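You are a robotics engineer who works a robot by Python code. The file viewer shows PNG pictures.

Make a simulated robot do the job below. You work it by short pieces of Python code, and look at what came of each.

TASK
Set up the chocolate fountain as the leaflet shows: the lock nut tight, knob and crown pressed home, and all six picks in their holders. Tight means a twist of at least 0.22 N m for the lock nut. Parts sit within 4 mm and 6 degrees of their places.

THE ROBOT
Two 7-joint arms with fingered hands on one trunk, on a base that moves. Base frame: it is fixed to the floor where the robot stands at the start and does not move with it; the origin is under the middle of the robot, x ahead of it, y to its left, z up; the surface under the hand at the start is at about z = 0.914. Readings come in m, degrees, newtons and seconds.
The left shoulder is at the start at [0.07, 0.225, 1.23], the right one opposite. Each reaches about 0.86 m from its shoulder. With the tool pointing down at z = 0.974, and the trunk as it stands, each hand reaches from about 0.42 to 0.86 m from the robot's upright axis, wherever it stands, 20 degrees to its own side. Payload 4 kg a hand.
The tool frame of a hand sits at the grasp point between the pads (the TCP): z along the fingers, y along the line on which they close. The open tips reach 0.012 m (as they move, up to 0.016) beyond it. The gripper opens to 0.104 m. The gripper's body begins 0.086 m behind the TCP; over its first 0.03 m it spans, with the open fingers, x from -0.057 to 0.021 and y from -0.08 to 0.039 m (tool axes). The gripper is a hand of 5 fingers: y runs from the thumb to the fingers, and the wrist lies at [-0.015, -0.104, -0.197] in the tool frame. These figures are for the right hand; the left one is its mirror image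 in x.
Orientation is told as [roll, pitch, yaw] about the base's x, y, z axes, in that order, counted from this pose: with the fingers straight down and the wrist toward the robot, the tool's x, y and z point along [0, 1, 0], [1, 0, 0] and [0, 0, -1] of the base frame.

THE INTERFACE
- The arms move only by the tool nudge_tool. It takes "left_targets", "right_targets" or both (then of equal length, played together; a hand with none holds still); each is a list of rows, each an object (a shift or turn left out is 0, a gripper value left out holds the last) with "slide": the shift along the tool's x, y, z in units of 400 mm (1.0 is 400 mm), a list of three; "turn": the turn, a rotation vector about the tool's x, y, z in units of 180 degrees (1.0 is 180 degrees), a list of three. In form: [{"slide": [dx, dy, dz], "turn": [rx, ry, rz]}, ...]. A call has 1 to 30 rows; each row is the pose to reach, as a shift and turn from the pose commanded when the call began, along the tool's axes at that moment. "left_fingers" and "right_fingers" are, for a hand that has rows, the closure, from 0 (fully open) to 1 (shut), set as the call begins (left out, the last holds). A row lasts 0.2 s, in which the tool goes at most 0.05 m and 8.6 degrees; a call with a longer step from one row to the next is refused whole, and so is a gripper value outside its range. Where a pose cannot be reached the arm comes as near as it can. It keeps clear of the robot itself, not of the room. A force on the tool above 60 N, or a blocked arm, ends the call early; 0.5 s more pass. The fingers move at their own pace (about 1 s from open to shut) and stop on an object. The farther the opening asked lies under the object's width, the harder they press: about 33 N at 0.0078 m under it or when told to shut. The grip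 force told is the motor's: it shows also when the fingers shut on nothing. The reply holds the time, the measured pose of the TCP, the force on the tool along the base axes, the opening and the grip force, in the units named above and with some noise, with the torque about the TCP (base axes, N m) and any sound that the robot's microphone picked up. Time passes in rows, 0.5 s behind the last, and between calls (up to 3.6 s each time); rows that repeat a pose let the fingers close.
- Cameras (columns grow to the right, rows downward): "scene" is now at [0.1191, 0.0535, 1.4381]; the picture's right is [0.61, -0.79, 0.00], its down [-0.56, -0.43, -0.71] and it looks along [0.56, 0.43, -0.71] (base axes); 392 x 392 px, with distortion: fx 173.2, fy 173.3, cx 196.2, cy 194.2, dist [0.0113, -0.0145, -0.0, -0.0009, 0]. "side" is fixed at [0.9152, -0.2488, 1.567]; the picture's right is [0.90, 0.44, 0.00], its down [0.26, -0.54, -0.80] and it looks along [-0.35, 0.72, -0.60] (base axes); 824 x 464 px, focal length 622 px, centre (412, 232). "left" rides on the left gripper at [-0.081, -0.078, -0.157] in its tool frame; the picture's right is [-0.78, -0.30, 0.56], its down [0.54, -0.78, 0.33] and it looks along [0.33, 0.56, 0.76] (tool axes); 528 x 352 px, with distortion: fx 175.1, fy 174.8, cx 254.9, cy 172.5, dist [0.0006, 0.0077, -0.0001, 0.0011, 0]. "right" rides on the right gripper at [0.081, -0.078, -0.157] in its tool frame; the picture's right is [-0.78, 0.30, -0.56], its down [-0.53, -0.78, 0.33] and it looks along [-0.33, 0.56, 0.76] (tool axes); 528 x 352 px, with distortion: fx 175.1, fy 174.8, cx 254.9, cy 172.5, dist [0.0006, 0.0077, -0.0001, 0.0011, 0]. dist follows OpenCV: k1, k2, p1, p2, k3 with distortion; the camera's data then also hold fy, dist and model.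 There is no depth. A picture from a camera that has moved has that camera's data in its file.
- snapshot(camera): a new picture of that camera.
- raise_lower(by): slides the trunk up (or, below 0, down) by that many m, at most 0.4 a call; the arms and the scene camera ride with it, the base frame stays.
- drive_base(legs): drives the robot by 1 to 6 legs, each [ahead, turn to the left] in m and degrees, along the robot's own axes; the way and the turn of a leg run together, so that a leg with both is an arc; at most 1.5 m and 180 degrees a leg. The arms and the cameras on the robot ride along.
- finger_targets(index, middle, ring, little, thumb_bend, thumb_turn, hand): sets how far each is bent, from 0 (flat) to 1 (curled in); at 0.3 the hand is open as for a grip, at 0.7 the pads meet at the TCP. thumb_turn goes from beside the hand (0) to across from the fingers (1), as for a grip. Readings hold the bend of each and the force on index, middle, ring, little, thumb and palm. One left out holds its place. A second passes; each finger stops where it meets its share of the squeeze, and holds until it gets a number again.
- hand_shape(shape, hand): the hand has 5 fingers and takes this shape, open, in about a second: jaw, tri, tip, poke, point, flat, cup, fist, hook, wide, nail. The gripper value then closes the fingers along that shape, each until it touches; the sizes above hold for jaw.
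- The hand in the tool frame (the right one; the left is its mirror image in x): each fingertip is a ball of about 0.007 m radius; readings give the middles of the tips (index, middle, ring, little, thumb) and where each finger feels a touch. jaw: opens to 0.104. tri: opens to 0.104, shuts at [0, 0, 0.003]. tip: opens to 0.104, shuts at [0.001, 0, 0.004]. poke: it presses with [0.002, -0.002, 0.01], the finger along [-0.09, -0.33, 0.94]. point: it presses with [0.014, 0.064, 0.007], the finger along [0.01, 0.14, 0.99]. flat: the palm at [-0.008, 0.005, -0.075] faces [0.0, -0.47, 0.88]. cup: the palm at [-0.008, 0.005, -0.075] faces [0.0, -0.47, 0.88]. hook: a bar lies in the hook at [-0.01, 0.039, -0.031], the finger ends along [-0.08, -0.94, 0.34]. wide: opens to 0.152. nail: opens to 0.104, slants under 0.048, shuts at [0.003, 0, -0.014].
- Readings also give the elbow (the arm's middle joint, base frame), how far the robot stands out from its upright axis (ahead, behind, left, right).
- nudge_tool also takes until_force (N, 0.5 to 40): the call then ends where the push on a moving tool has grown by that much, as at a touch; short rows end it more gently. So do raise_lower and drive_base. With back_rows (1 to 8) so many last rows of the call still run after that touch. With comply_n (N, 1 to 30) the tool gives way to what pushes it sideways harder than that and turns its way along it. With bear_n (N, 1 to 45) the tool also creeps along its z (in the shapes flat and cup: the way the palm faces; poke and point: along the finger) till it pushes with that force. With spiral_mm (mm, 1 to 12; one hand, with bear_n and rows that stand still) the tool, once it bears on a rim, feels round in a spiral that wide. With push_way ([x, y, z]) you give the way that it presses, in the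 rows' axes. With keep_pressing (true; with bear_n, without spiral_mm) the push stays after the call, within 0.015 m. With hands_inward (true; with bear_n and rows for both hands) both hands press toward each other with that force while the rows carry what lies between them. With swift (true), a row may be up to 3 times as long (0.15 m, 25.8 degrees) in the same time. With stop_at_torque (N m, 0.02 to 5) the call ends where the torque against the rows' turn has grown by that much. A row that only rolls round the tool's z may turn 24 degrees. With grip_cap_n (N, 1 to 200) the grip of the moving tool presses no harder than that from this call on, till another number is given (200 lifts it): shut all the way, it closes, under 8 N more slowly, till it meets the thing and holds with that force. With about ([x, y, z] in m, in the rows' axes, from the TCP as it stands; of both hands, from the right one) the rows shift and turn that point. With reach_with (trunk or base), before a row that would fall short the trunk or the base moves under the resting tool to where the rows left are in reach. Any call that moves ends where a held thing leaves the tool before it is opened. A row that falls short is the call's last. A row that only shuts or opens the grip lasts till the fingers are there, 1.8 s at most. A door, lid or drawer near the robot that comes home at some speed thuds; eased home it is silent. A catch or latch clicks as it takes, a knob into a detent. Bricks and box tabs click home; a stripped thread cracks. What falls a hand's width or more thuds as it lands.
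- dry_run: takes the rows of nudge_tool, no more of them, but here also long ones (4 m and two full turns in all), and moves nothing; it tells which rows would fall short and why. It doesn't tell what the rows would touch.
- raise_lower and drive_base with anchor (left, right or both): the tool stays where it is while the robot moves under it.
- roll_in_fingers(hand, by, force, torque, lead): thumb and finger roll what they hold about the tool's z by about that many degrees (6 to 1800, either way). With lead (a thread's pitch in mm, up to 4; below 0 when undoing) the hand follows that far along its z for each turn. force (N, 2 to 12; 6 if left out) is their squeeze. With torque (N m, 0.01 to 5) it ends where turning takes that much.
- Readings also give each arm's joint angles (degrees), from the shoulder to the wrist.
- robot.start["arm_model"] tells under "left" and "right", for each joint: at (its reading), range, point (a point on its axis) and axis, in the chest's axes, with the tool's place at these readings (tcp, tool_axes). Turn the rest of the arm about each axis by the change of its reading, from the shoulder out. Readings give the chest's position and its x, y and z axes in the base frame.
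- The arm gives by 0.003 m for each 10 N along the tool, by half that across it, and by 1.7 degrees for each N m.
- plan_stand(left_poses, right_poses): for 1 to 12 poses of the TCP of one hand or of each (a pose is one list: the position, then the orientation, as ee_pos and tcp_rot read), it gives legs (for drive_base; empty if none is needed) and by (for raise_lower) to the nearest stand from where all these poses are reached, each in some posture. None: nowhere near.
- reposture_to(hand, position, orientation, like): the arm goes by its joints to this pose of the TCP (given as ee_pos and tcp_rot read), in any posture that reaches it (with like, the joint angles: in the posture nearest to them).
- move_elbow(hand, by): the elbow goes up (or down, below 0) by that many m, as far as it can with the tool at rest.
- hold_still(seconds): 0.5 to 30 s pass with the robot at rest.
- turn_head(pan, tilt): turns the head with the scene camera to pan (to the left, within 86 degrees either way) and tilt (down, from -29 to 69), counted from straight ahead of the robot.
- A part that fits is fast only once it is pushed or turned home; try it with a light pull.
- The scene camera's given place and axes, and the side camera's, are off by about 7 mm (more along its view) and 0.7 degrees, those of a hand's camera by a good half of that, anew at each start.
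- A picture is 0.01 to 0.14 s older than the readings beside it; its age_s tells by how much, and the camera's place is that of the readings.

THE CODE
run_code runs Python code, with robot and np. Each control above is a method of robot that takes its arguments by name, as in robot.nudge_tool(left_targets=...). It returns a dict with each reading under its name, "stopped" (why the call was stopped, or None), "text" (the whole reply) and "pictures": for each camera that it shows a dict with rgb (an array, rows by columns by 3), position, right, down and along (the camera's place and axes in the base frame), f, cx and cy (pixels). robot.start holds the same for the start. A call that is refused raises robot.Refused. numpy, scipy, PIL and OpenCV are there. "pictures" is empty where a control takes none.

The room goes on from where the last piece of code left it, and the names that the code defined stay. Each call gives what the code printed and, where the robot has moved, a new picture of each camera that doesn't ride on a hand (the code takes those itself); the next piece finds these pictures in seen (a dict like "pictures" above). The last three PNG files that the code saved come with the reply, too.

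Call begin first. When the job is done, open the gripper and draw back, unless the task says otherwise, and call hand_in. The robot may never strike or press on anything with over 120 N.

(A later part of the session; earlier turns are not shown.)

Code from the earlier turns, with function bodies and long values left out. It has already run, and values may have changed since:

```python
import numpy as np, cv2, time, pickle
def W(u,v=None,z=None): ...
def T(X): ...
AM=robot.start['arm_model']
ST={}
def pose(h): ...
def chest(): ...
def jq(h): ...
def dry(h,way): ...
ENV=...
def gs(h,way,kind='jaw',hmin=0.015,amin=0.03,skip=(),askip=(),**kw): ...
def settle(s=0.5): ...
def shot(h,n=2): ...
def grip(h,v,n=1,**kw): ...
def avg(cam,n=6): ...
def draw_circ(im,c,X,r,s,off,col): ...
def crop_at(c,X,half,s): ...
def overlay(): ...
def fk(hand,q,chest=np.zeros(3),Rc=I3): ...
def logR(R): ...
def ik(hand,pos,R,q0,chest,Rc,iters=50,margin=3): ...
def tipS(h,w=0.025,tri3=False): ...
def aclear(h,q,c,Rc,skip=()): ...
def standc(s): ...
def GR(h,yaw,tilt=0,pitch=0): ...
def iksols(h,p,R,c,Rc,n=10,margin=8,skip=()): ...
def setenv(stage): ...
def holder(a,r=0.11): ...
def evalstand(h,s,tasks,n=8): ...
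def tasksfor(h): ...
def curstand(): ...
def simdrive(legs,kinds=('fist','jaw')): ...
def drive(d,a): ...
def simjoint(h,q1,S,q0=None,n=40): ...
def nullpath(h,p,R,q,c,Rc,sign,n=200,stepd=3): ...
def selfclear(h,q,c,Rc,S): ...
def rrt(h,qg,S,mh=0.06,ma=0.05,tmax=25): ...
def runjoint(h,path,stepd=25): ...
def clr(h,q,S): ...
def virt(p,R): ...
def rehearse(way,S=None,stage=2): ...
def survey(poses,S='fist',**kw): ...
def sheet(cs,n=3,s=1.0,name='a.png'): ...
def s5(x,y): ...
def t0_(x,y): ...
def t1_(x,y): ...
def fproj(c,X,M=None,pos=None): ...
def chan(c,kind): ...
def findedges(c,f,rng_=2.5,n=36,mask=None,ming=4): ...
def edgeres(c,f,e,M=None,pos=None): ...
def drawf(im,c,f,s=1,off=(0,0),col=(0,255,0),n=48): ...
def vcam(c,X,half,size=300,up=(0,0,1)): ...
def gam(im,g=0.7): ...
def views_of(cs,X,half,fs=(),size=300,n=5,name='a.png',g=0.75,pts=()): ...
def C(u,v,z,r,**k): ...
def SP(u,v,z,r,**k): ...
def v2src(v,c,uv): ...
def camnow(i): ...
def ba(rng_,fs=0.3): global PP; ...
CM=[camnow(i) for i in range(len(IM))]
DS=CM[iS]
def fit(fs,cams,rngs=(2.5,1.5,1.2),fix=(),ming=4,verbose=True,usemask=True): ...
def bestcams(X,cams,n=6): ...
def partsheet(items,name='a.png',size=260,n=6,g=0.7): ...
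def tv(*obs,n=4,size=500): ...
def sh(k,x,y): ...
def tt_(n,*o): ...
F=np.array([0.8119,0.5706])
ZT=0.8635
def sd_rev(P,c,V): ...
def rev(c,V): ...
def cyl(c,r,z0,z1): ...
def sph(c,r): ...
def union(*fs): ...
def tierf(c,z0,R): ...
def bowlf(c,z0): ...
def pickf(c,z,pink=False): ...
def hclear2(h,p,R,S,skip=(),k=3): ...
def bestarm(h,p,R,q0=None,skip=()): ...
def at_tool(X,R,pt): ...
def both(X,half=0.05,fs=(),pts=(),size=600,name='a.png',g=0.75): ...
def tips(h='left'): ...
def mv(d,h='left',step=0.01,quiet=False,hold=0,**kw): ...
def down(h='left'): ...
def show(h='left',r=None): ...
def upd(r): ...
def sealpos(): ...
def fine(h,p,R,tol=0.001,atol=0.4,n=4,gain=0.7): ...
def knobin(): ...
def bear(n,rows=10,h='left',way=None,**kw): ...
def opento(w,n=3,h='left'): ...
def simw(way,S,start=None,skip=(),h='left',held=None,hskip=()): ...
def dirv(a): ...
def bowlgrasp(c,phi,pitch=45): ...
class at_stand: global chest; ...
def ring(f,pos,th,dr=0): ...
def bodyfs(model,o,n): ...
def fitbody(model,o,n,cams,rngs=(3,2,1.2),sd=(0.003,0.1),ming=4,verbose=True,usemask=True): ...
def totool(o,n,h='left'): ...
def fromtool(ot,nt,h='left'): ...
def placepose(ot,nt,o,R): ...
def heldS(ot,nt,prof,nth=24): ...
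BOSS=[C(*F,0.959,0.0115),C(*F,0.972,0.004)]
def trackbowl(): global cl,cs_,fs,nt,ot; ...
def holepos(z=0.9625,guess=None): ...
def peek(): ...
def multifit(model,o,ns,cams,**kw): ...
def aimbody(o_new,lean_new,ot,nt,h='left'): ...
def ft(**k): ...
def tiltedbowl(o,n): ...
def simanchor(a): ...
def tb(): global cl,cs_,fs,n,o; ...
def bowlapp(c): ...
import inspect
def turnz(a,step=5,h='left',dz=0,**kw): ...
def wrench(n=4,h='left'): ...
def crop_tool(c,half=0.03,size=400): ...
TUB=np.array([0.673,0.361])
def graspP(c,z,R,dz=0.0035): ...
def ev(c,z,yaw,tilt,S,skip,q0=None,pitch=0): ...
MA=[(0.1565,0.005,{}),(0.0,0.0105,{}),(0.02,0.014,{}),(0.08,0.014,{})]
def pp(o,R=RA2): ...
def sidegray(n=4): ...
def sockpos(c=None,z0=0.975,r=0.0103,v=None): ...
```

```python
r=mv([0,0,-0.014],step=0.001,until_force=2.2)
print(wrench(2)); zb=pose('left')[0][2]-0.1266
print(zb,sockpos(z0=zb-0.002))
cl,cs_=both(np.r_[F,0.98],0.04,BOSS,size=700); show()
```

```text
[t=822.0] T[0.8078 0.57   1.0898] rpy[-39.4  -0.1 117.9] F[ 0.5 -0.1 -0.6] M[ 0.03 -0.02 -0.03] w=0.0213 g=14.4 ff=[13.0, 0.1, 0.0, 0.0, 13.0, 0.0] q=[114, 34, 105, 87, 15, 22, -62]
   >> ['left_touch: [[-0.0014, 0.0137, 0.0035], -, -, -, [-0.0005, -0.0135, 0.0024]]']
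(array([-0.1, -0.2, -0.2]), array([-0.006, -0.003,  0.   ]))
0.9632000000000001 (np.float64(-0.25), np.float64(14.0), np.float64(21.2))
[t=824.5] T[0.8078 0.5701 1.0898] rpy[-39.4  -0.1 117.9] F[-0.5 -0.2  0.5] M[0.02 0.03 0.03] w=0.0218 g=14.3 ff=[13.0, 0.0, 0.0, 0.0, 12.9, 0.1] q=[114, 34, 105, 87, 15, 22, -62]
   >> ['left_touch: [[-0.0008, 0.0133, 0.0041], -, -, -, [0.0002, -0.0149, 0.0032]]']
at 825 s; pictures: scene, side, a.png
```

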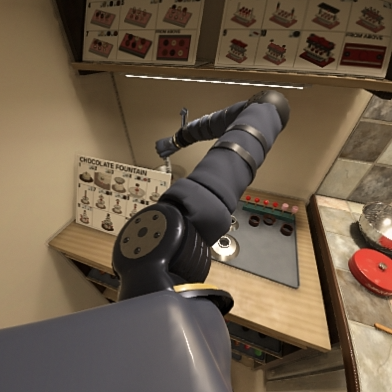

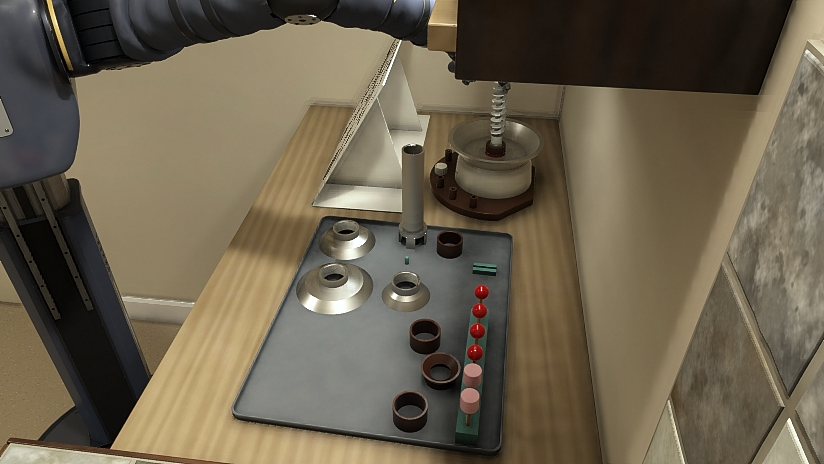

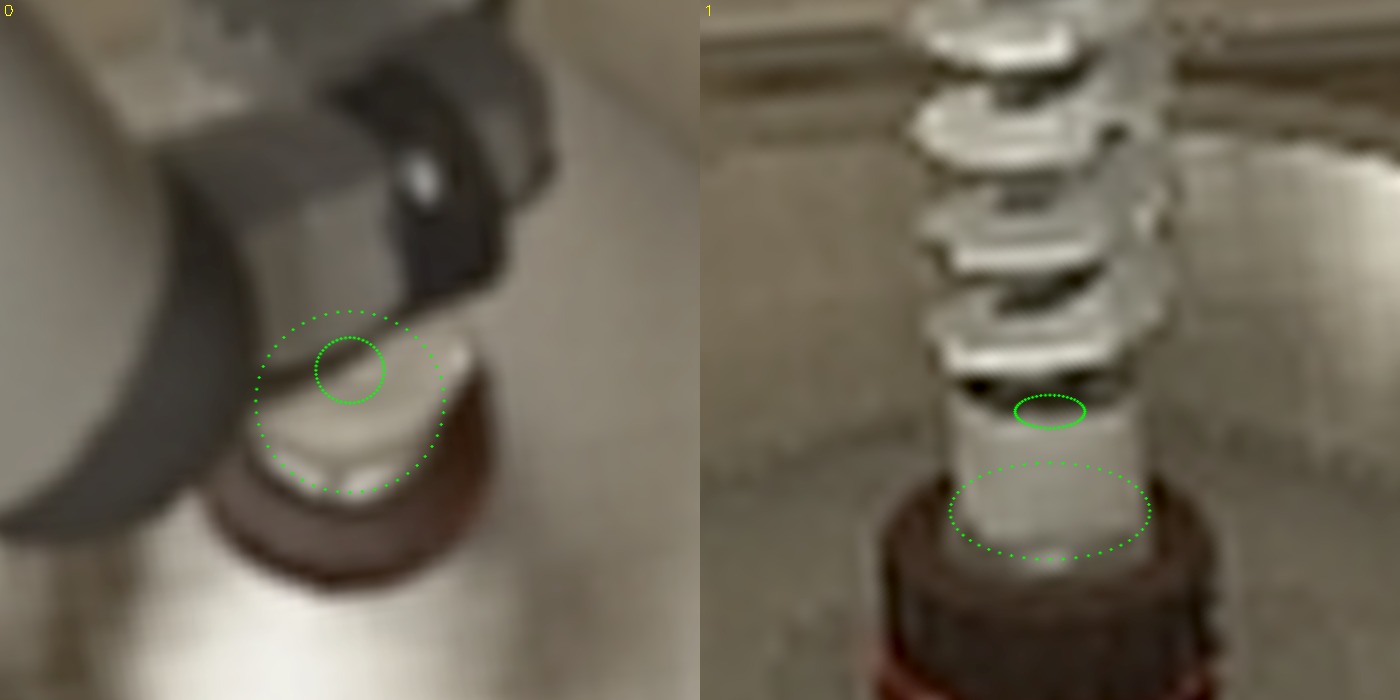

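```python
r=mv([0,0,-0.008],step=0.001,until_force=4)
print(wrench(2)); zb=pose('left')[0][2]-0.1266
print(zb)
cl,cs_=both(np.r_[F,0.98],0.04,BOSS,size=700); show()
```

```text
[t=826.1] T[0.8079 0.5696 1.0881] rpy[-39.4  -0.1 117.9] F[-1.4 -0.3  0.7] M[0.02 0.   0.  ] w=0.0222 g=13.5 ff=[13.4, 0.0, 0.0, 0.0, 13.5, 0.1] q=[113, 34, 105, 87, 15, 22, -62]
   >> ['left_touch: [[-0.0003, 0.013, 0.0037], -, -, -, [0.0003, -0.0157, 0.0029]]', "stopped in row 5 (left hand): the force on the tool changed by as much as was asked; the commanded pose now lies on the row's line, as far along as the tool got"]
(array([0.1, 0.5, 1.5]), array([-0.007, -0.019,  0.01 ]))
0.9616
[t=828.2] T[0.8078 0.5695 1.0882] rpy[-39.4  -0.1 117.9] F[0.  1.  2.4] M[-0.01 -0.03  0.01] w=0.0221 g=14.0 ff=[13.8, 0.0, 0.1, 0.1, 14.1, 0.1] q=[113, 34, 105, 87, 15, 22, -62]
   >> ['left_touch: [[0.0006, 0.0132, 0.0045], -, -, -, [0.0001, -0.015, 0.0026]]']
at 828 s; pictures: scene, side, a.png
```

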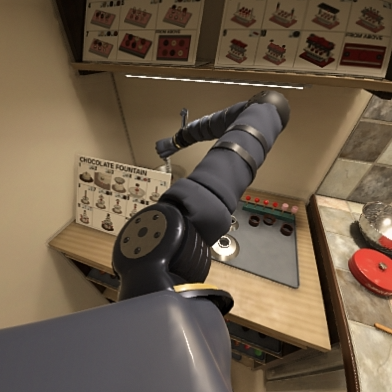

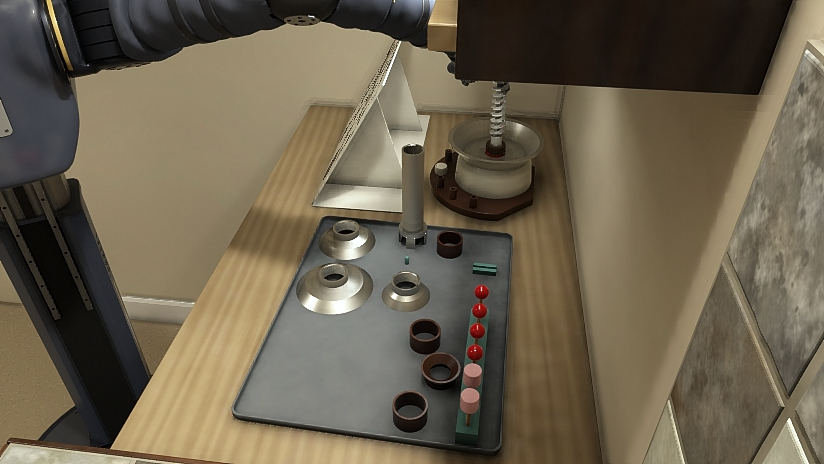

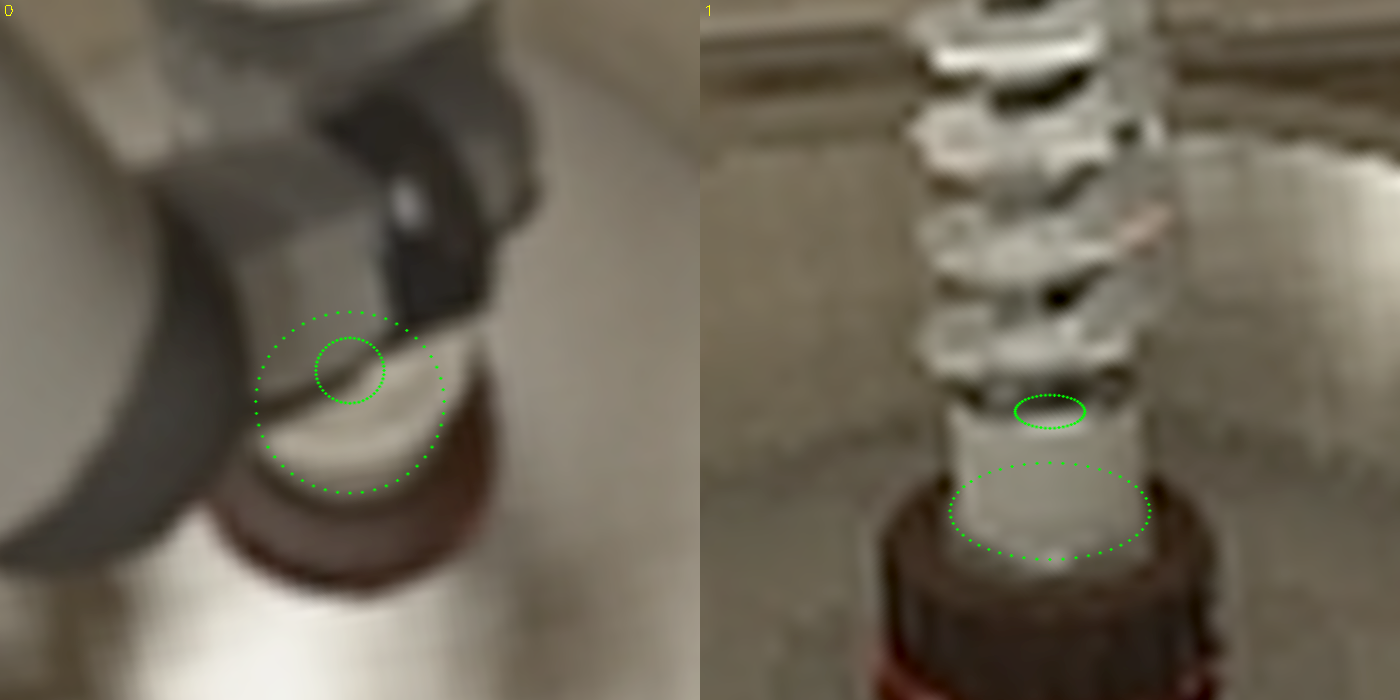

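```python
mv([0.0015,0.0003,0],hold=1,quiet=True)
bear(6,rows=6); print(wrench(2),sockpos(z0=0.961))
mv([0,0,0.001],quiet=True)
opento(0.03,3); opento(0.05,3); show()
settle(); p,R=pose('left'); S=tipS('left',0.05)
ENV['auger']=union(cyl(F,0.0145,0.96,1.105),cyl(F,0.005,1.1,1.118))
gs('left',[(p-R@np.array([0,0,0.05]),R)],S,hmin=0.005,step=0.01)
cl,cs_=both(np.r_[F,1.04],0.11,bodyfs(MA,np.r_[F,0.9605],[0,0,1])+BOSS,size=700)
```

```text
[t=830.1] T[0.8088 0.5709 1.0891] rpy[-39.7  -0.1 118. ] F[-0.5 -1.1  6.2] M[-0.01 -0.03  0.  ] w=0.0219 g=13.7 ff=[13.1, 0.1, 0.1, 0.0, 13.9, 0.1] q=[113, 35, 106, 87, 15, 22, -62]
   >> ['left_touch: [[-0.0004, 0.0129, 0.0036], -, -, -, [0.0, -0.0157, 0.0033]]']
(array([ 0.1, -0.4,  6. ]), array([-0.029, -0.038, -0.005])) (np.float64(-0.05), np.float64(18.2), np.float64(21.4))
[t=834.6] T[0.8093 0.5713 1.0864] rpy[-39.5  -0.1 118.1] F[ 0.9 -0.3 -0.3] M[-0.    0.02 -0.01] w=0.0486 g=0.1 ff=[0.0, 0.0, 0.1, 0.0, 0.0, 0.0] q=[113, 35, 106, 86, 15, 22, -62]
[t=836.7] T[0.7802 0.5547 1.1251] rpy[-39.5  -0.1 118.1] F[-0.4 -0.8  0.5] M[-0.01 -0.03  0.  ] w=0.0486 g=0.1 ff=[0.1, 0.0, 0.0, 0.0, 0.0, 0.1] q=[119, 28, 102, 95, 14, 21, -65]
   sim ((0.0097, 'auger', 57), (0.0651, 'shelf', 13), np.float64(0.0), array([119.,  28., 102.,  95.,  14.,  21., -65.])) now arm (0.0655, 'shelf', 13)
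at 838 s; pictures: scene, side, a.png
```

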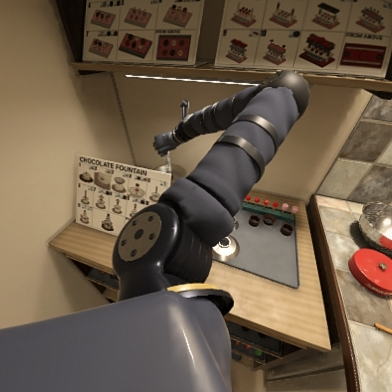

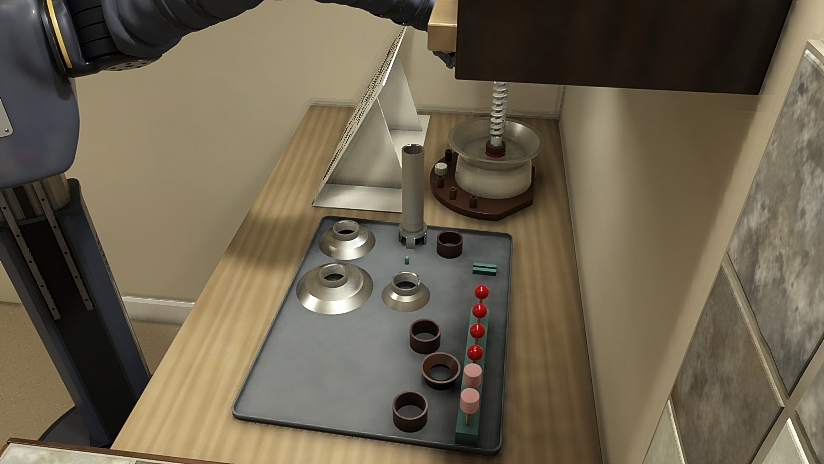

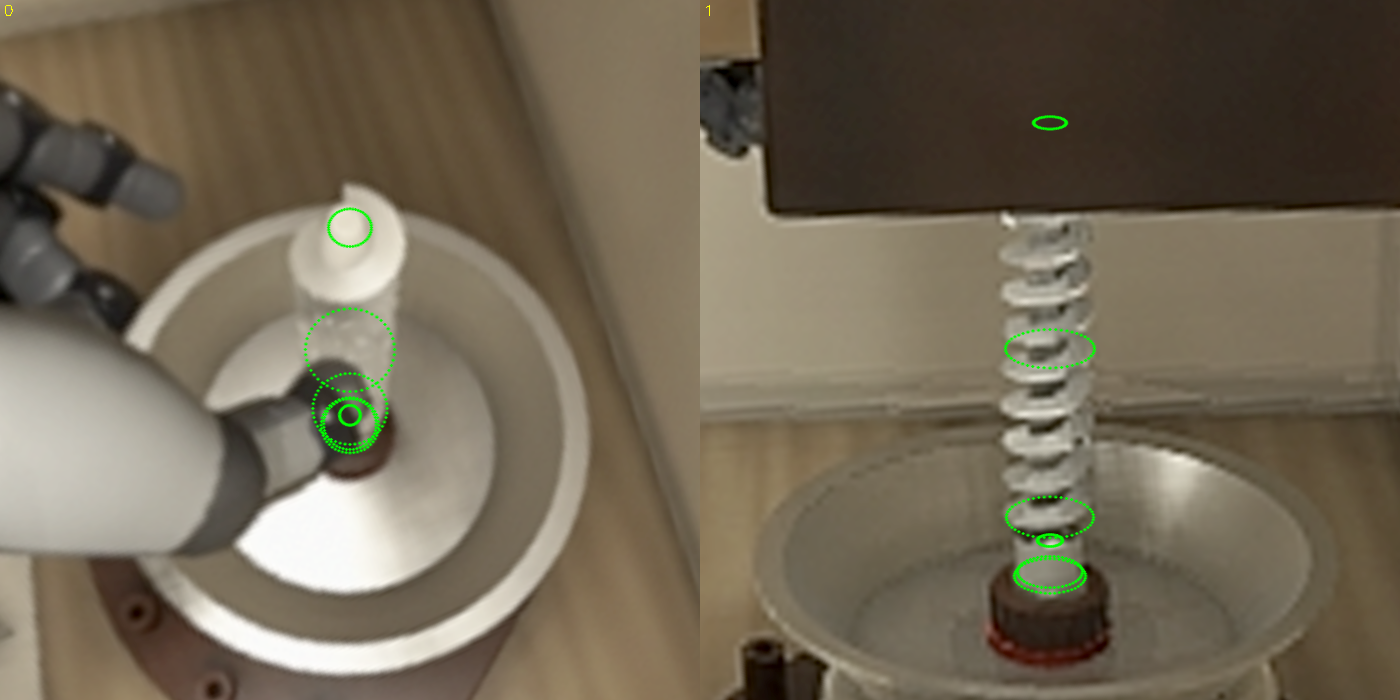

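```python
ft=[C(*TUB,1.052,0.018),C(*TUB,1.052,0.015),C(*TUB,0.887,0.025),C(*TUB,ZT,0.025)]
views_of([cs_],np.r_[TUB,0.96],0.11,ft,900,1,'a.png')
views_of([cs_],np.r_[TUB,0.88],0.04,[],600,1,'b.png')
print(type(CM),len(CM),type(DS),len(DS))
cams=bestcams(np.r_[TUB,1.05],list(CM),6)
partsheet([(np.r_[TUB,1.05],0.035,ft[:2],cams),(np.r_[TUB,0.88],0.04,ft[2:],bestcams(np.r_[TUB,0.88],list(CM),6))],'c.png',size=280)
```

```text
<class 'list'> 22 <class 'dict'> 13
at 838 s; pictures: a.png, b.png, c.png
```

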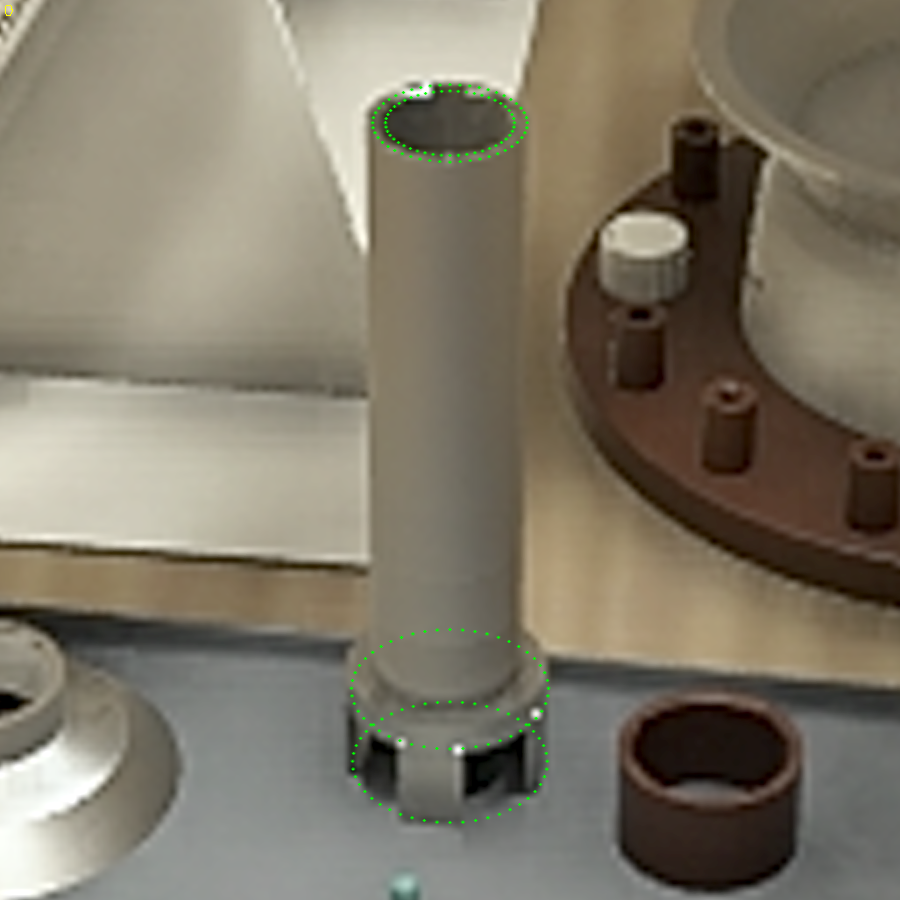

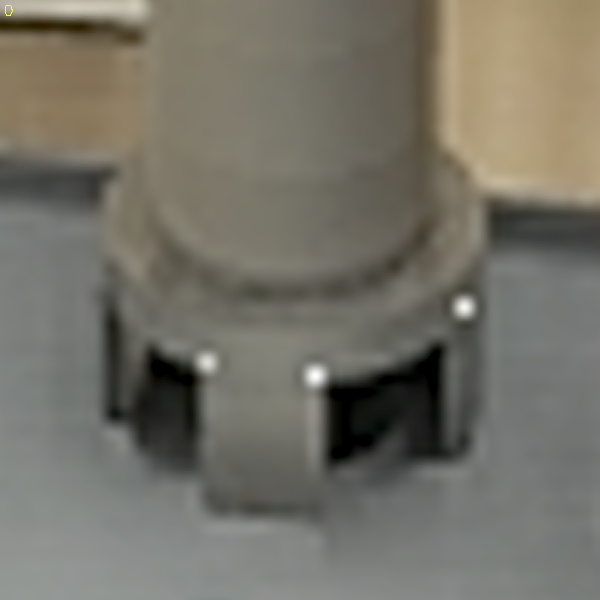

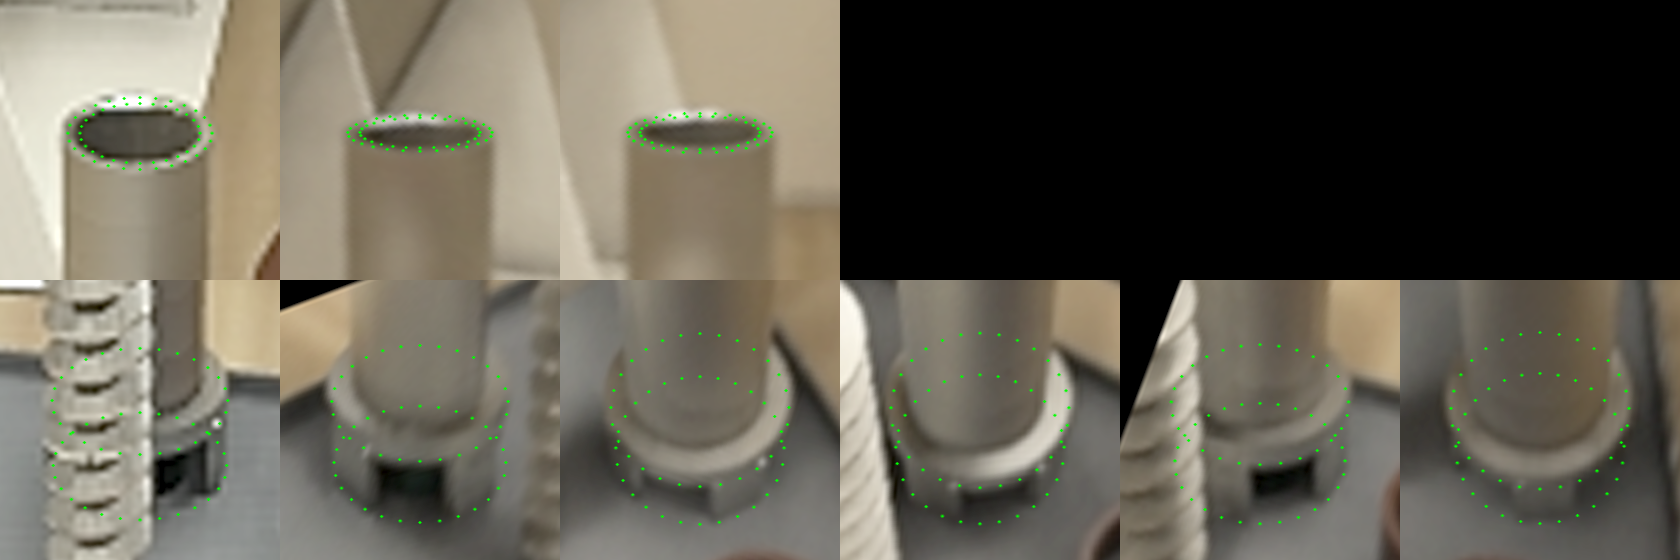

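```python
TUB=np.array([0.6722,0.3615])
ENV['tube']=union(cyl(TUB,0.019,ZT,1.053),cyl(TUB,0.0255,ZT,0.893))
S=tipS('left',0.056)
for hg in(0.065,0.09):
  for tilt in(55,65,75):
    print('hg',hg,'tilt',tilt)
    for yaw in(100,115,130): print('  pick',yaw,ev(TUB,ZT+hg,yaw,tilt,S,('tube',)))
    for yaw in(115,130):
        print('  place',yaw,ev(F,0.936+hg,yaw,tilt,S,('auger','boss','nut')),'| hi',ev(F,1.13+hg,yaw,tilt,S,('auger',))[:3])
```

```text
hg 0.065 tilt 55
  pick 100 ((30.0, 'tM', 45), (95, 'tL'), [83, -8, 133, 121, 49, -15, -46], 0.0)
  pick 115 ((24.7, 'tM', 45), (94, 'tL'), [75, -15, 121, 113, 43, 15, -30], 0.0)
  pick 130 ((27.7, 'tM', 45), (101, 'tL'), [75, -12, 117, 103, 36, 36, -18], 0.0)
  place 115 ((17.3, 'tube', 0), (17, 'tube'), [88, 32, 118, 90, 27, 2, -47], 0.0002) | hi ((10.2, 'shelf', 13), (55, 'shelf'), [119, 26, 96, 97, 17, 10, -61])
  place 130 ((19.8, 'bowl', 46), (28, 'tube'), [80, 30, 113, 79, 28, 27, -34], 0.0) | hi ((10.2, 'shelf', 13), (43, 'shelf'), [107, 27, 93, 86, 20, 33, -49])
hg 0.065 tilt 65
  pick 100 ((16.3, 'tM', 10), (66, 'tL'), [72, -15, 129, 118, 68, -13, -48], 0.0)
  pick 115 ((13.4, 'tM', 44), (63, 'tL'), [65, -20, 116, 110, 36, 18, -9], 0.0001)
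  pick 130 ((18.6, 'tM', 44), (72, 'tL'), [64, -16, 109, 100, 39, 41, -8], 0.0)
  place 115 ((-15.2, 'tube', 0), (-16, 'tube'), [76, 26, 117, 91, 37, -1, -40], 0.0) | hi ((28.7, 'shelf', 13), (85, 'shelf'), [111, 25, 98, 101, 22, 1, -54])
  place 130 ((6.1, 'tube', 0), (-5, 'tube'), [69, 25, 110, 80, 34, 27, -25], 0.0) | hi ((28.7, 'shelf', 13), (79, 'shelf'), [98, 24, 94, 90, 24, 26, -41])
hg 0.065 tilt 75
  pick 100 ((1.0, 'tM', 10), (39, 'tL'), [64, -18, 127, 114, 100, -17, -67], 0.0)
  pick 115 ((0.4, 'tM', 43), (31, 'tL'), [63, -20, 119, 106, 4, 22, 31], 0.0001)
  pick 130 ((8.5, 'tM', 43), (44, 'tL'), [53, -19, 102, 96, 39, 47, 3], 0.0001)
  place 115 ((-29.3, 'tube', 0), (-51, 'tube'), [61, 20, 113, 89, 52, 3, -33], 0.0) | hi ((55.3, 'shelf', 13), (97, 'leaflet'), [100, 24, 99, 103, 30, -6, -46])
  place 130 ((-5.7, 'tube', 0), (-23, 'tube'), [56, 21, 105, 78, 41, 30, -14], 0.0) | hi ((51.7, 'shelf', 13), (117, 'shelf'), [87, 22, 93, 92, 30, 23, -33])
hg 0.09 tilt 55
  pick 100 ((49.0, 'tM', 47), (120, 'tL'), [87, -7, 133, 124, 45, -16, -46], 0.0)
  pick 115 ((45.6, 'tM', 46), (119, 'tL'), [79, -15, 121, 116, 41, 14, -31], 0.0)
  pick 130 ((46.4, 'tM', 46), (125, 'tL'), [78, -12, 116, 106, 36, 36, -21], 0.0001)
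  place 115 ((39.7, 'tube', 0), (40, 'tube'), [93, 31, 115, 92, 25, 2, -49], 0.0) | hi ((-14.8, 'shelf', 13), (38, 'shelf'), [122, 25, 94, 96, 16, 12, -63])
  place 130 ((41.9, 'bowl', 46), (50, 'tube'), [84, 30, 111, 81, 27, 27, -36], 0.0002) | hi ((-14.8, 'shelf', 13), (22, 'shelf'), [110, 26, 91, 85, 19, 34, -51])
hg 0.09 tilt 65
  pick 100 ((40.0, 'tM', 44), (91, 'tL'), [77, -14, 130, 122, 62, -16, -46], 0.0001)
  pick 115 ((36.3, 'tM', 45), (88, 'tL'), [69, -20, 116, 114, 35, 17, -12], 0.0)
  pick 130 ((38.5, 'tM', 45), (95, 'tL'), [67, -17, 109, 103, 38, 40, -11], 0.0)
  place 115 ((6.0, 'tube', 0), (6, 'tube'), [81, 27, 115, 93, 35, -2, -41], 0.0) | hi ((3.8, 'shelf', 13), (70, 'shelf'), [114, 24, 95, 101, 21, 2, -56])
  place 130 ((20.4, 'tube', 0), (15, 'tube'), [73, 25, 109, 82, 33, 26, -27], 0.0) | hi ((3.7, 'shelf', 13), (56, 'shelf'), [101, 24, 91, 90, 23, 27, -43])
hg 0.09 tilt 75
  pick 100 ((25.4, 'tM', 10), (61, 'tL'), [67, -19, 127, 118, 90, -16, -59], 0.0001)
  pick 115 ((24.5, 'tM', 44), (55, 'tL'), [67, -20, 120, 110, 0, 20, 33], 0.0001)
  pick 130 ((28.1, 'tM', 44), (65, 'tL'), [57, -19, 102, 99, 37, 45, 1], 0.0)
  place 115 ((-25.6, 'tube', 0), (-28, 'tube'), [67, 22, 113, 92, 48, 0, -35], 0.0) | hi ((32.1, 'shelf', 13), (101, 'shelf'), [104, 23, 97, 103, 28, -5, -48])
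  place 130 ((-4.3, 'tube', 0), (-17, 'tube'), [60, 21, 104, 81, 39, 28, -17], 0.0) | hi ((26.7, 'shelf', 13), (93, 'shelf'), [90, 22, 91, 92, 28, 23, -35])
at 838 s; pictures: none, as the robot has not moved
```

```python
hg=0.07; RB=GR('left',126,66); pg=graspP(TUB,ZT+hg,RB); pre=pg-RB@np.array([0,0,0.055])
opento(0.058); S=tipS('left',0.058)
way=[(W(0.74,0.45,1.135),GR('left',120,45)),(W(0.63,0.33,1.12),GR('left',126,60)),(pre+[0,0,0.06],RB),(pre,RB)]
settle(); st=simw(way,S); simw([(pg,RB)],S,start=st,skip=('tube',))
print(dry('left',way+[(pg,RB)]))
```

```text
[0.74  0.45  1.135] hand (0.0336, 'auger', 28) arm (0.0695, 'shelf') obj (9,) err 0.0 [112, 7, 105, 110, 19, 23, -55] min|q6| 21
[0.63 0.33 1.12] hand (0.0404, 'leaflet', 45) arm (0.1148, 'shelf') obj (9,) err 0.0001 [113, -20, 125, 126, -12, 33, 6] min|q6| 23
[0.629 0.33  1.017] hand (0.0351, 'tube', 28) arm (0.1565, 'tL') obj (9,) err 0.0 [93, -20, 129, 118, -5, 30, 21] min|q6| 30
[0.629 0.33  0.957] hand (0.0285, 'tM', 46) arm (0.1009, 'tL') obj (9,) err 0.0 [84, -18, 131, 111, -2, 31, 26] min|q6| 30
[0.67  0.36  0.935] hand (0.0192, 'tM', 44) arm (0.0696, 'tL') obj (9,) err 0.0 [79, -10, 129, 103, -3, 30, 25] min|q6| 30
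every row is in reach
left fingertips at the last pose, as now bent (base frame): [[0.49, 0.583, 0.933], [0.493, 0.52, 0.946], [0.487, 0.506, 0.934], [0.482, 0.496, 0.926], [0.548, 0.541, 0.934]]
at 839 s; pictures: scene, side
```

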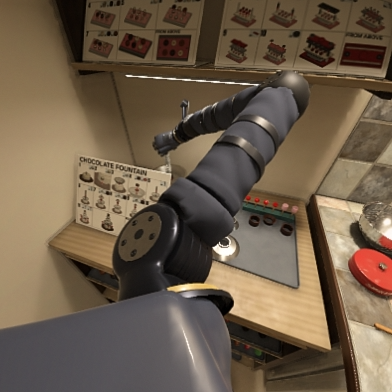

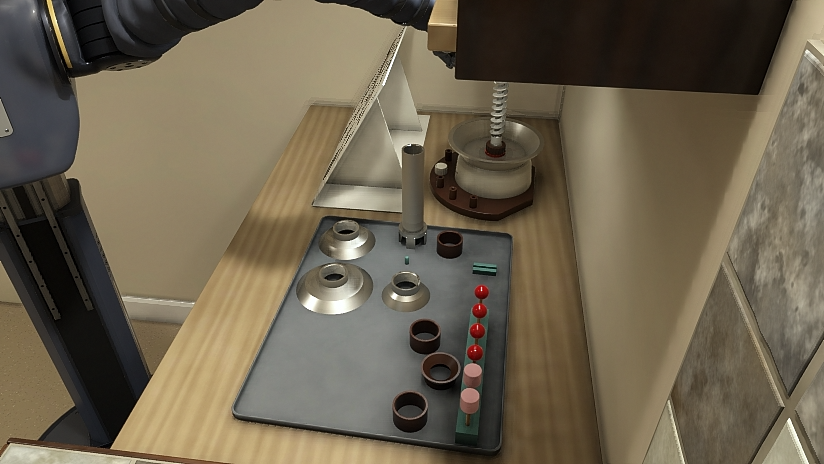

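```python
settle(); gs('left',way[:2],S,hmin=0.02,step=0.02,astep=4)
settle(); gs('left',way[2:],S,hmin=0.02,step=0.02,astep=4)
cl=shot('left'); cs_=shot('side')
MT=[(0.189,0.0187,{}),(0.189,0.0155,{}),(0.0295,0.0255,{}),(0.0,0.025,{})]
views_of([cl,cs_],np.r_[TUB,0.96],0.12,bodyfs(MT,np.r_[TUB,ZT],[0,0,1]),800,2)
```

```text
[t=846.3] T[0.6297 0.3328 1.1195] rpy[-60.1   0.3 126. ] F[ 0.5 -0.8  0.2] M[0.   0.   0.01] w=0.0566 g=0.1 ff=[0.0, 0.0, 0.1, 0.0, 0.0, 0.1] q=[25, -2, 37, 127, 86, 102, -72]
   sim ((0.0344, 'auger', 28), (0.0705, 'shelf', 13), np.float64(0.0001), array([113., -20., 125., 126., -12.,  33.,   7.])) now arm (0.0485, 'table', 5)
[t=849.1] T[0.6285 0.3307 0.959 ] rpy[-66.   -0.3 125.9] F[ 0.2 -0.1  0.2] M[0.   0.   0.01] w=0.0566 g=0.0 ff=[0.0, 0.1, 0.0, 0.1, 0.0, 0.0] q=[1, -2, 31, 111, 102, 107, -32]
   sim ((0.0285, 'tM', 46), (0.0389, 'table', 8), np.float64(0.0), array([  7., -10.,  39., 111.,  95.,  96., -33.])) now arm (0.0291, 'table', 7)
at 850 s; pictures: scene, side, a.png
```

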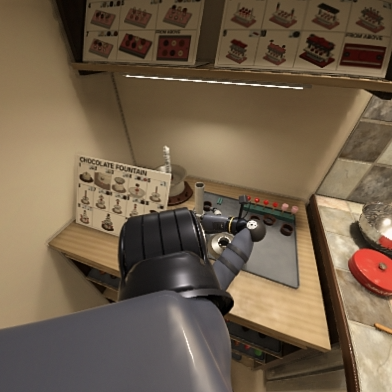

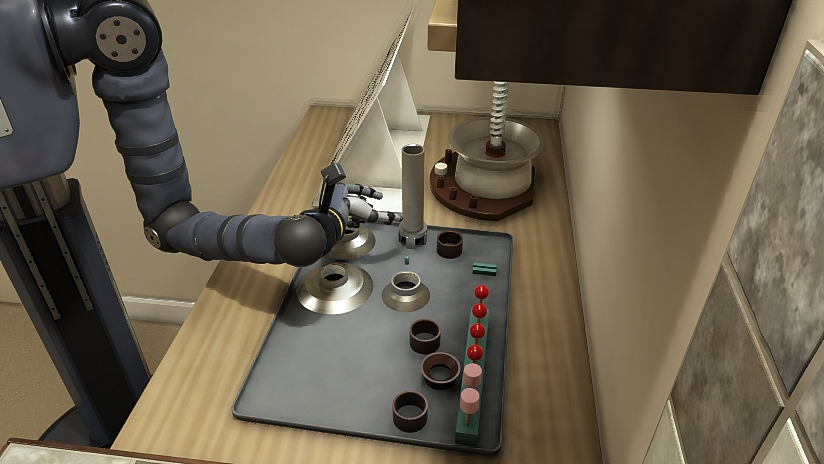

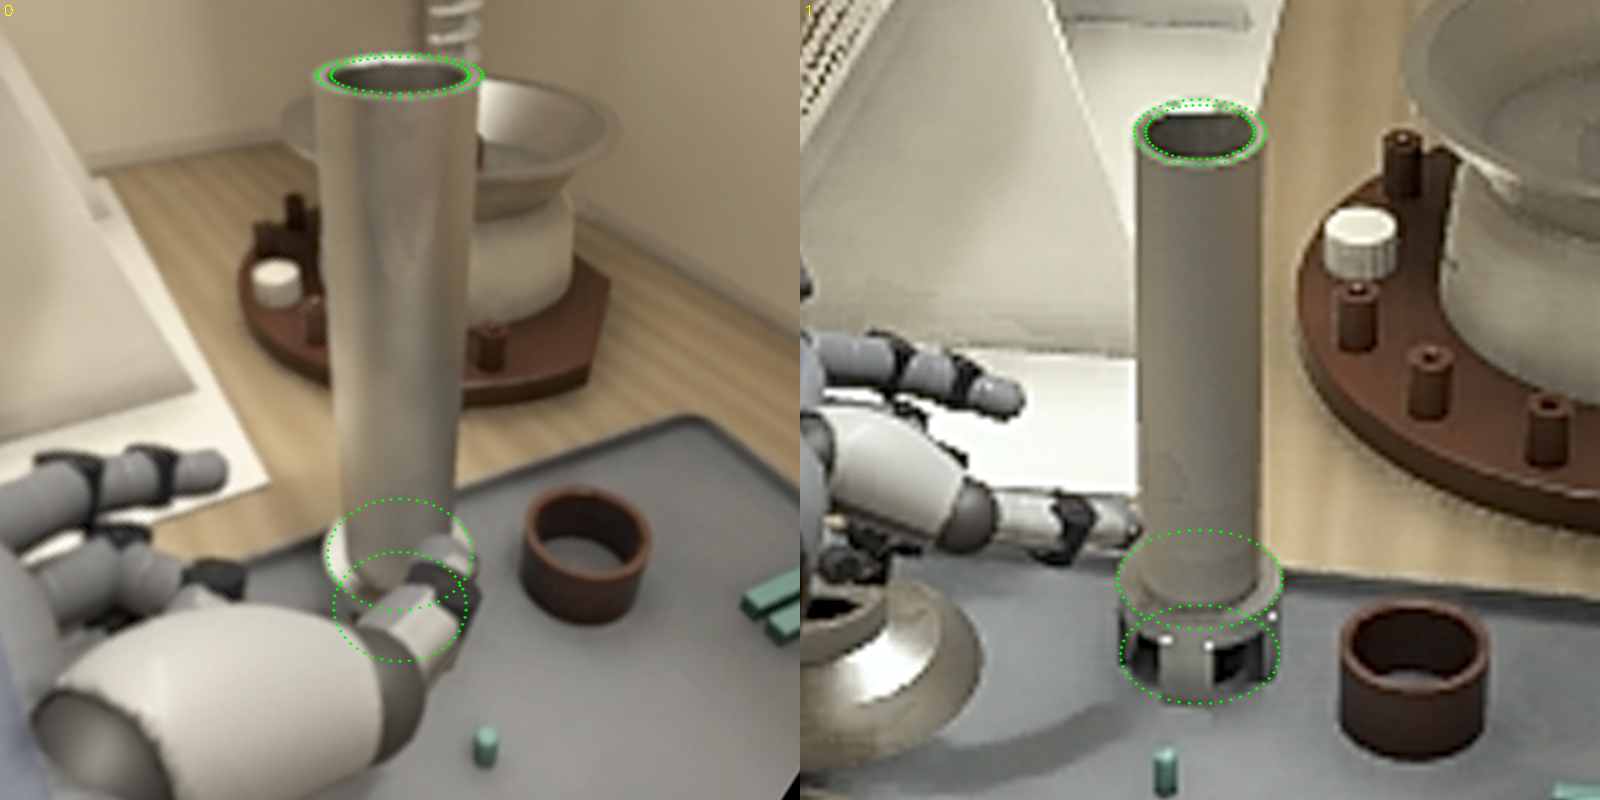

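```python
def selfm(p,R,q0,n=40,d=4,h='left',skip=()):
    c,Rc=chest(); rg=np.array(AM[h]['range']); out=[]
    q0,e=ik(h,p,R,q0,c,Rc,iters=80)
    for sgn in(-1,1):
        q=q0.copy(); last=None; o=[]
        for i in range(n):
            pp_,Rt,pts,axs=fk(h,q,c,Rc); J=np.vstack([np.cross(axs,pp_-pts).T,0.3*axs.T]); nv=np.linalg.svd(J)[2][-1]
            if last is None: nv=nv*sgn*np.sign(nv[0] or 1)
            elif nv@last<0: nv=-nv
            last=nv; q=q+nv*d*2
            if ((q<rg[:,0]+2)|(q>rg[:,1]-2)).any(): break
            q,e=ik(h,p,R,q,c,Rc,margin=2); o.append(q.copy())
        out=out+o if sgn>0 else o[::-1]+[q0]
    return out
def showsm(p,R,q0,every=3,skip=()):
    c,Rc=chest(); L=selfm(p,R,q0)
    for q in L[::every]+[L[-1]]:
        print('  ',q.round().astype(int).tolist(),'elb',T(fk('left',q,c,Rc)[2][3]).round(2),aclear('left',q,c,Rc,skip))
print(curstand(),ST['chest position'])
print('now'); showsm(*pose('left'),jq('left'))
print('pick'); showsm(pg,RB,jq('left'))
RB2=GR('left',122,66)
print('hi'); showsm(graspP(F,1.13+hg,RB2),RB2,jq('left'),4,('tube',))
print('lo'); showsm(graspP(F,0.936+hg,RB2),RB2,jq('left'),4,('tube',))
```

```text
[  0.0329   0.2224 -57.4      1.2633] [-0.0403, 0.2221, 1.2633]
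now
   [-1, 2, 27, 111, 105, 111, -31] elb [0.28 0.29 0.93] (0.0265, 'table', 7)
   [6, -9, 38, 111, 96, 98, -34] elb [0.25 0.22 0.94] (0.0393, 'table', 8)
   [15, -19, 50, 111, 87, 84, -34] elb [0.24 0.16 0.96] (0.0545, 'table', 8)
   [15, -19, 50, 111, 87, 84, -34] elb [0.24 0.16 0.96] (0.0545, 'table', 8)
pick
   [-3, 10, 29, 103, 115, 110, -25] elb [0.32 0.32 0.94] (0.024, 'table', 5)
   [4, -1, 39, 103, 104, 98, -29] elb [0.29 0.26 0.94] (0.0222, 'table', 7)
   [13, -10, 51, 103, 94, 84, -31] elb [0.28 0.19 0.95] (0.0341, 'table', 7)
   [24, -16, 64, 103, 85, 72, -31] elb [0.27 0.13 0.97] (0.0548, 'table', 8)
   [35, -20, 77, 103, 75, 60, -29] elb [0.28 0.08 1.01] (0.0687, 'tL', 16)
   [39, -21, 82, 103, 71, 56, -28] elb [0.29 0.06 1.02] (0.0696, 'tL', 17)
hi
   [-25, 56, 64, 97, 159, 108, -45] elb [0.47 0.49 1.11] (0.0034, 'leaflet', 10)
   [-4, 49, 61, 97, 142, 101, -59] elb [0.48 0.43 1.06] (-0.0073, 'leaflet', 10)
   [17, 41, 62, 97, 127, 88, -71] elb [0.5  0.35 1.04] (0.0335, 'leaflet', 10)
   [37, 34, 67, 97, 113, 72, -80] elb [0.52 0.25 1.06] (0.0825, 'leaflet', 12)
   [56, 28, 74, 97, 99, 54, -86] elb [0.53 0.18 1.11] (0.0866, 'shelf', 17)
   [75, 24, 82, 97, 85, 35, -87] elb [0.54 0.13 1.19] (0.0866, 'shelf', 17)
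   [91, 23, 90, 97, 64, 21, -79] elb [0.54 0.12 1.27] (0.0866, 'shelf', 17)
   [100, 23, 94, 97, 41, 14, -61] elb [0.54 0.12 1.31] (0.0848, 'shelf', 15)
   [105, 24, 96, 97, 17, 12, -41] elb [0.54 0.13 1.34] (0.0804, 'shelf', 14)
   [109, 24, 98, 97, -7, 11, -20] elb [0.54 0.13 1.36] (0.0763, 'shelf', 14)
   [114, 25, 100, 97, -31, 13, 0] elb [0.54 0.14 1.38] (0.0716, 'shelf', 13)
   [121, 26, 104, 97, -55, 17, 19] elb [0.53 0.16 1.41] (0.0658, 'shelf', 13)
   [130, 28, 107, 97, -72, 25, 30] elb [0.53 0.19 1.44] (0.0606, 'shelf', 13)
lo
   [-30, 47, 45, 87, 162, 98, -16] elb [0.42 0.5  1.07] (-0.0418, 'leaflet', 11)
   [-14, 36, 52, 87, 144, 90, -31] elb [0.41 0.44 1.01] (-0.0222, 'leaflet', 10)
   [2, 27, 62, 87, 127, 78, -43] elb [0.41 0.36 0.98] (0.0243, 'leaflet', 10)
   [19, 21, 74, 87, 113, 62, -53] elb [0.43 0.27 0.98] (0.0505, 'tM', 8)
   [37, 18, 87, 87, 98, 45, -58] elb [0.46 0.2  1.02] (0.0716, 'tL', 7)
   [53, 19, 100, 87, 81, 28, -58] elb [0.5  0.15 1.08] (0.0812, 'leaflet', 17)
   [65, 22, 109, 87, 58, 17, -47] elb [0.53 0.14 1.13] (0.0811, 'leaflet', 17)
   [72, 24, 113, 87, 34, 12, -29] elb [0.54 0.14 1.16] (0.0811, 'leaflet', 17)
   [76, 26, 116, 87, 10, 11, -9] elb [0.55 0.14 1.18] (0.0811, 'leaflet', 17)
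   [79, 28, 118, 87, -14, 11, 12] elb [0.55 0.14 1.2 ] (0.081, 'leaflet', 16)
   [83, 30, 121, 87, -38, 13, 32] elb [0.56 0.15 1.22] (0.0804, 'leaflet', 16)
   [90, 34, 125, 87, -63, 18, 50] elb [0.57 0.17 1.25] (0.0791, 'leaflet', 16)
   [99, 39, 130, 87, -80, 28, 57] elb [0.58 0.2  1.29] (0.077, 'leaflet', 16)
at 850 s; pictures: none, as the robot has not moved
```

```python
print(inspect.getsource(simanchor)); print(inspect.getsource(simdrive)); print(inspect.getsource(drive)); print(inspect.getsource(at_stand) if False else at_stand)
settle(); p,R=pose('left')
gs('left',[(p+[0,0,0.07],R)],S,hmin=0.02,amin=0.02,step=0.015)
print(simanchor(-19))
```

```text
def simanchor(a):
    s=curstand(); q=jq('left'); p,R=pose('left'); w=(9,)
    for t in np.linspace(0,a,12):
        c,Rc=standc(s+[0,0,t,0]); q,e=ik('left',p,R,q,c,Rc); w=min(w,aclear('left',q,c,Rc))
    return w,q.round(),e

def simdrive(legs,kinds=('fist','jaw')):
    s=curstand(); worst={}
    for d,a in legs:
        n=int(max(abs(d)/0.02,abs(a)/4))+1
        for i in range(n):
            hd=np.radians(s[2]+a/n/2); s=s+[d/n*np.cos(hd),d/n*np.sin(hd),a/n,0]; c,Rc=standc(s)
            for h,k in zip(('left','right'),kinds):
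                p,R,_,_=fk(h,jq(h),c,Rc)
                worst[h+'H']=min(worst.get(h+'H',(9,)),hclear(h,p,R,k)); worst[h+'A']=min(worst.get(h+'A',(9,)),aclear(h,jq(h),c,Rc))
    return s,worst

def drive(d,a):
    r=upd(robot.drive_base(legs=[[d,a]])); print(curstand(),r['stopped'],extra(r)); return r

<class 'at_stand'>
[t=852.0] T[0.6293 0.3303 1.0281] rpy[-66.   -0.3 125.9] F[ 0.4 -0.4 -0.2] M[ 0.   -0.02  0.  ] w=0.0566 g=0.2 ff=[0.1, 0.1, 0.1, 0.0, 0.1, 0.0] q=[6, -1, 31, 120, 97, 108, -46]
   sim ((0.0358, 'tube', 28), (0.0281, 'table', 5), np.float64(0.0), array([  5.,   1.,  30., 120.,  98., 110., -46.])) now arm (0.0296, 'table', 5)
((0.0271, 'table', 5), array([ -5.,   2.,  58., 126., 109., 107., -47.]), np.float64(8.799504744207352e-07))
at 852 s; pictures: scene, side
```

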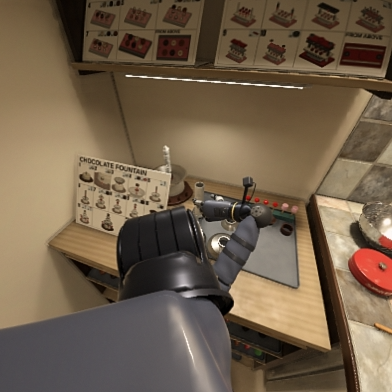

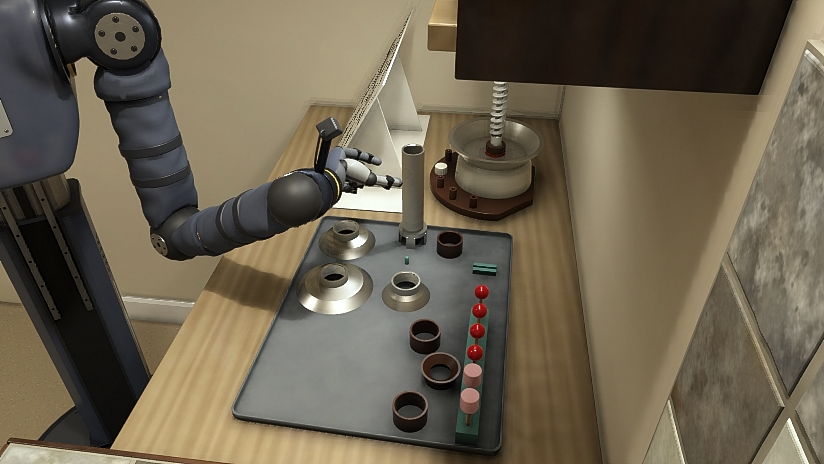

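```python
print(simdrive([(0,-19)],kinds=('fist','fist')))
upd(robot.move_elbow(hand='left',by=0.025)); show(); print(aclear('left',jq('left'),*chest()),T(ST['left_elbow']))
print(simanchor(-19))
```

```text
(array([  0.0329,   0.2224, -76.4   ,   1.2611]), {'leftH': (0.0581, 'tube', 18), 'leftA': (0.03, 'table', 5), 'rightH': (0.3312, 'counter', 18), 'rightA': (0.4728, 'counter', 17)})
[t=853.0] T[0.63   0.3307 1.0276] rpy[-65.9  -0.2 126. ] F[0.9 0.3 0.7] M[ 0.04 -0.01 -0.02] w=0.0566 g=0.0 ff=[0.0, 0.0, 0.1, 0.0, 0.1, 0.0] q=[13, -11, 40, 120, 90, 95, -47]
(0.0517, 'table', 7) [0.2709 0.1822 0.9485]
((0.0384, 'table', 7), array([  5.,  -3.,  65., 126., 103.,  95., -50.]), np.float64(8.529155854936993e-07))
at 853 s; pictures: scene, side
```

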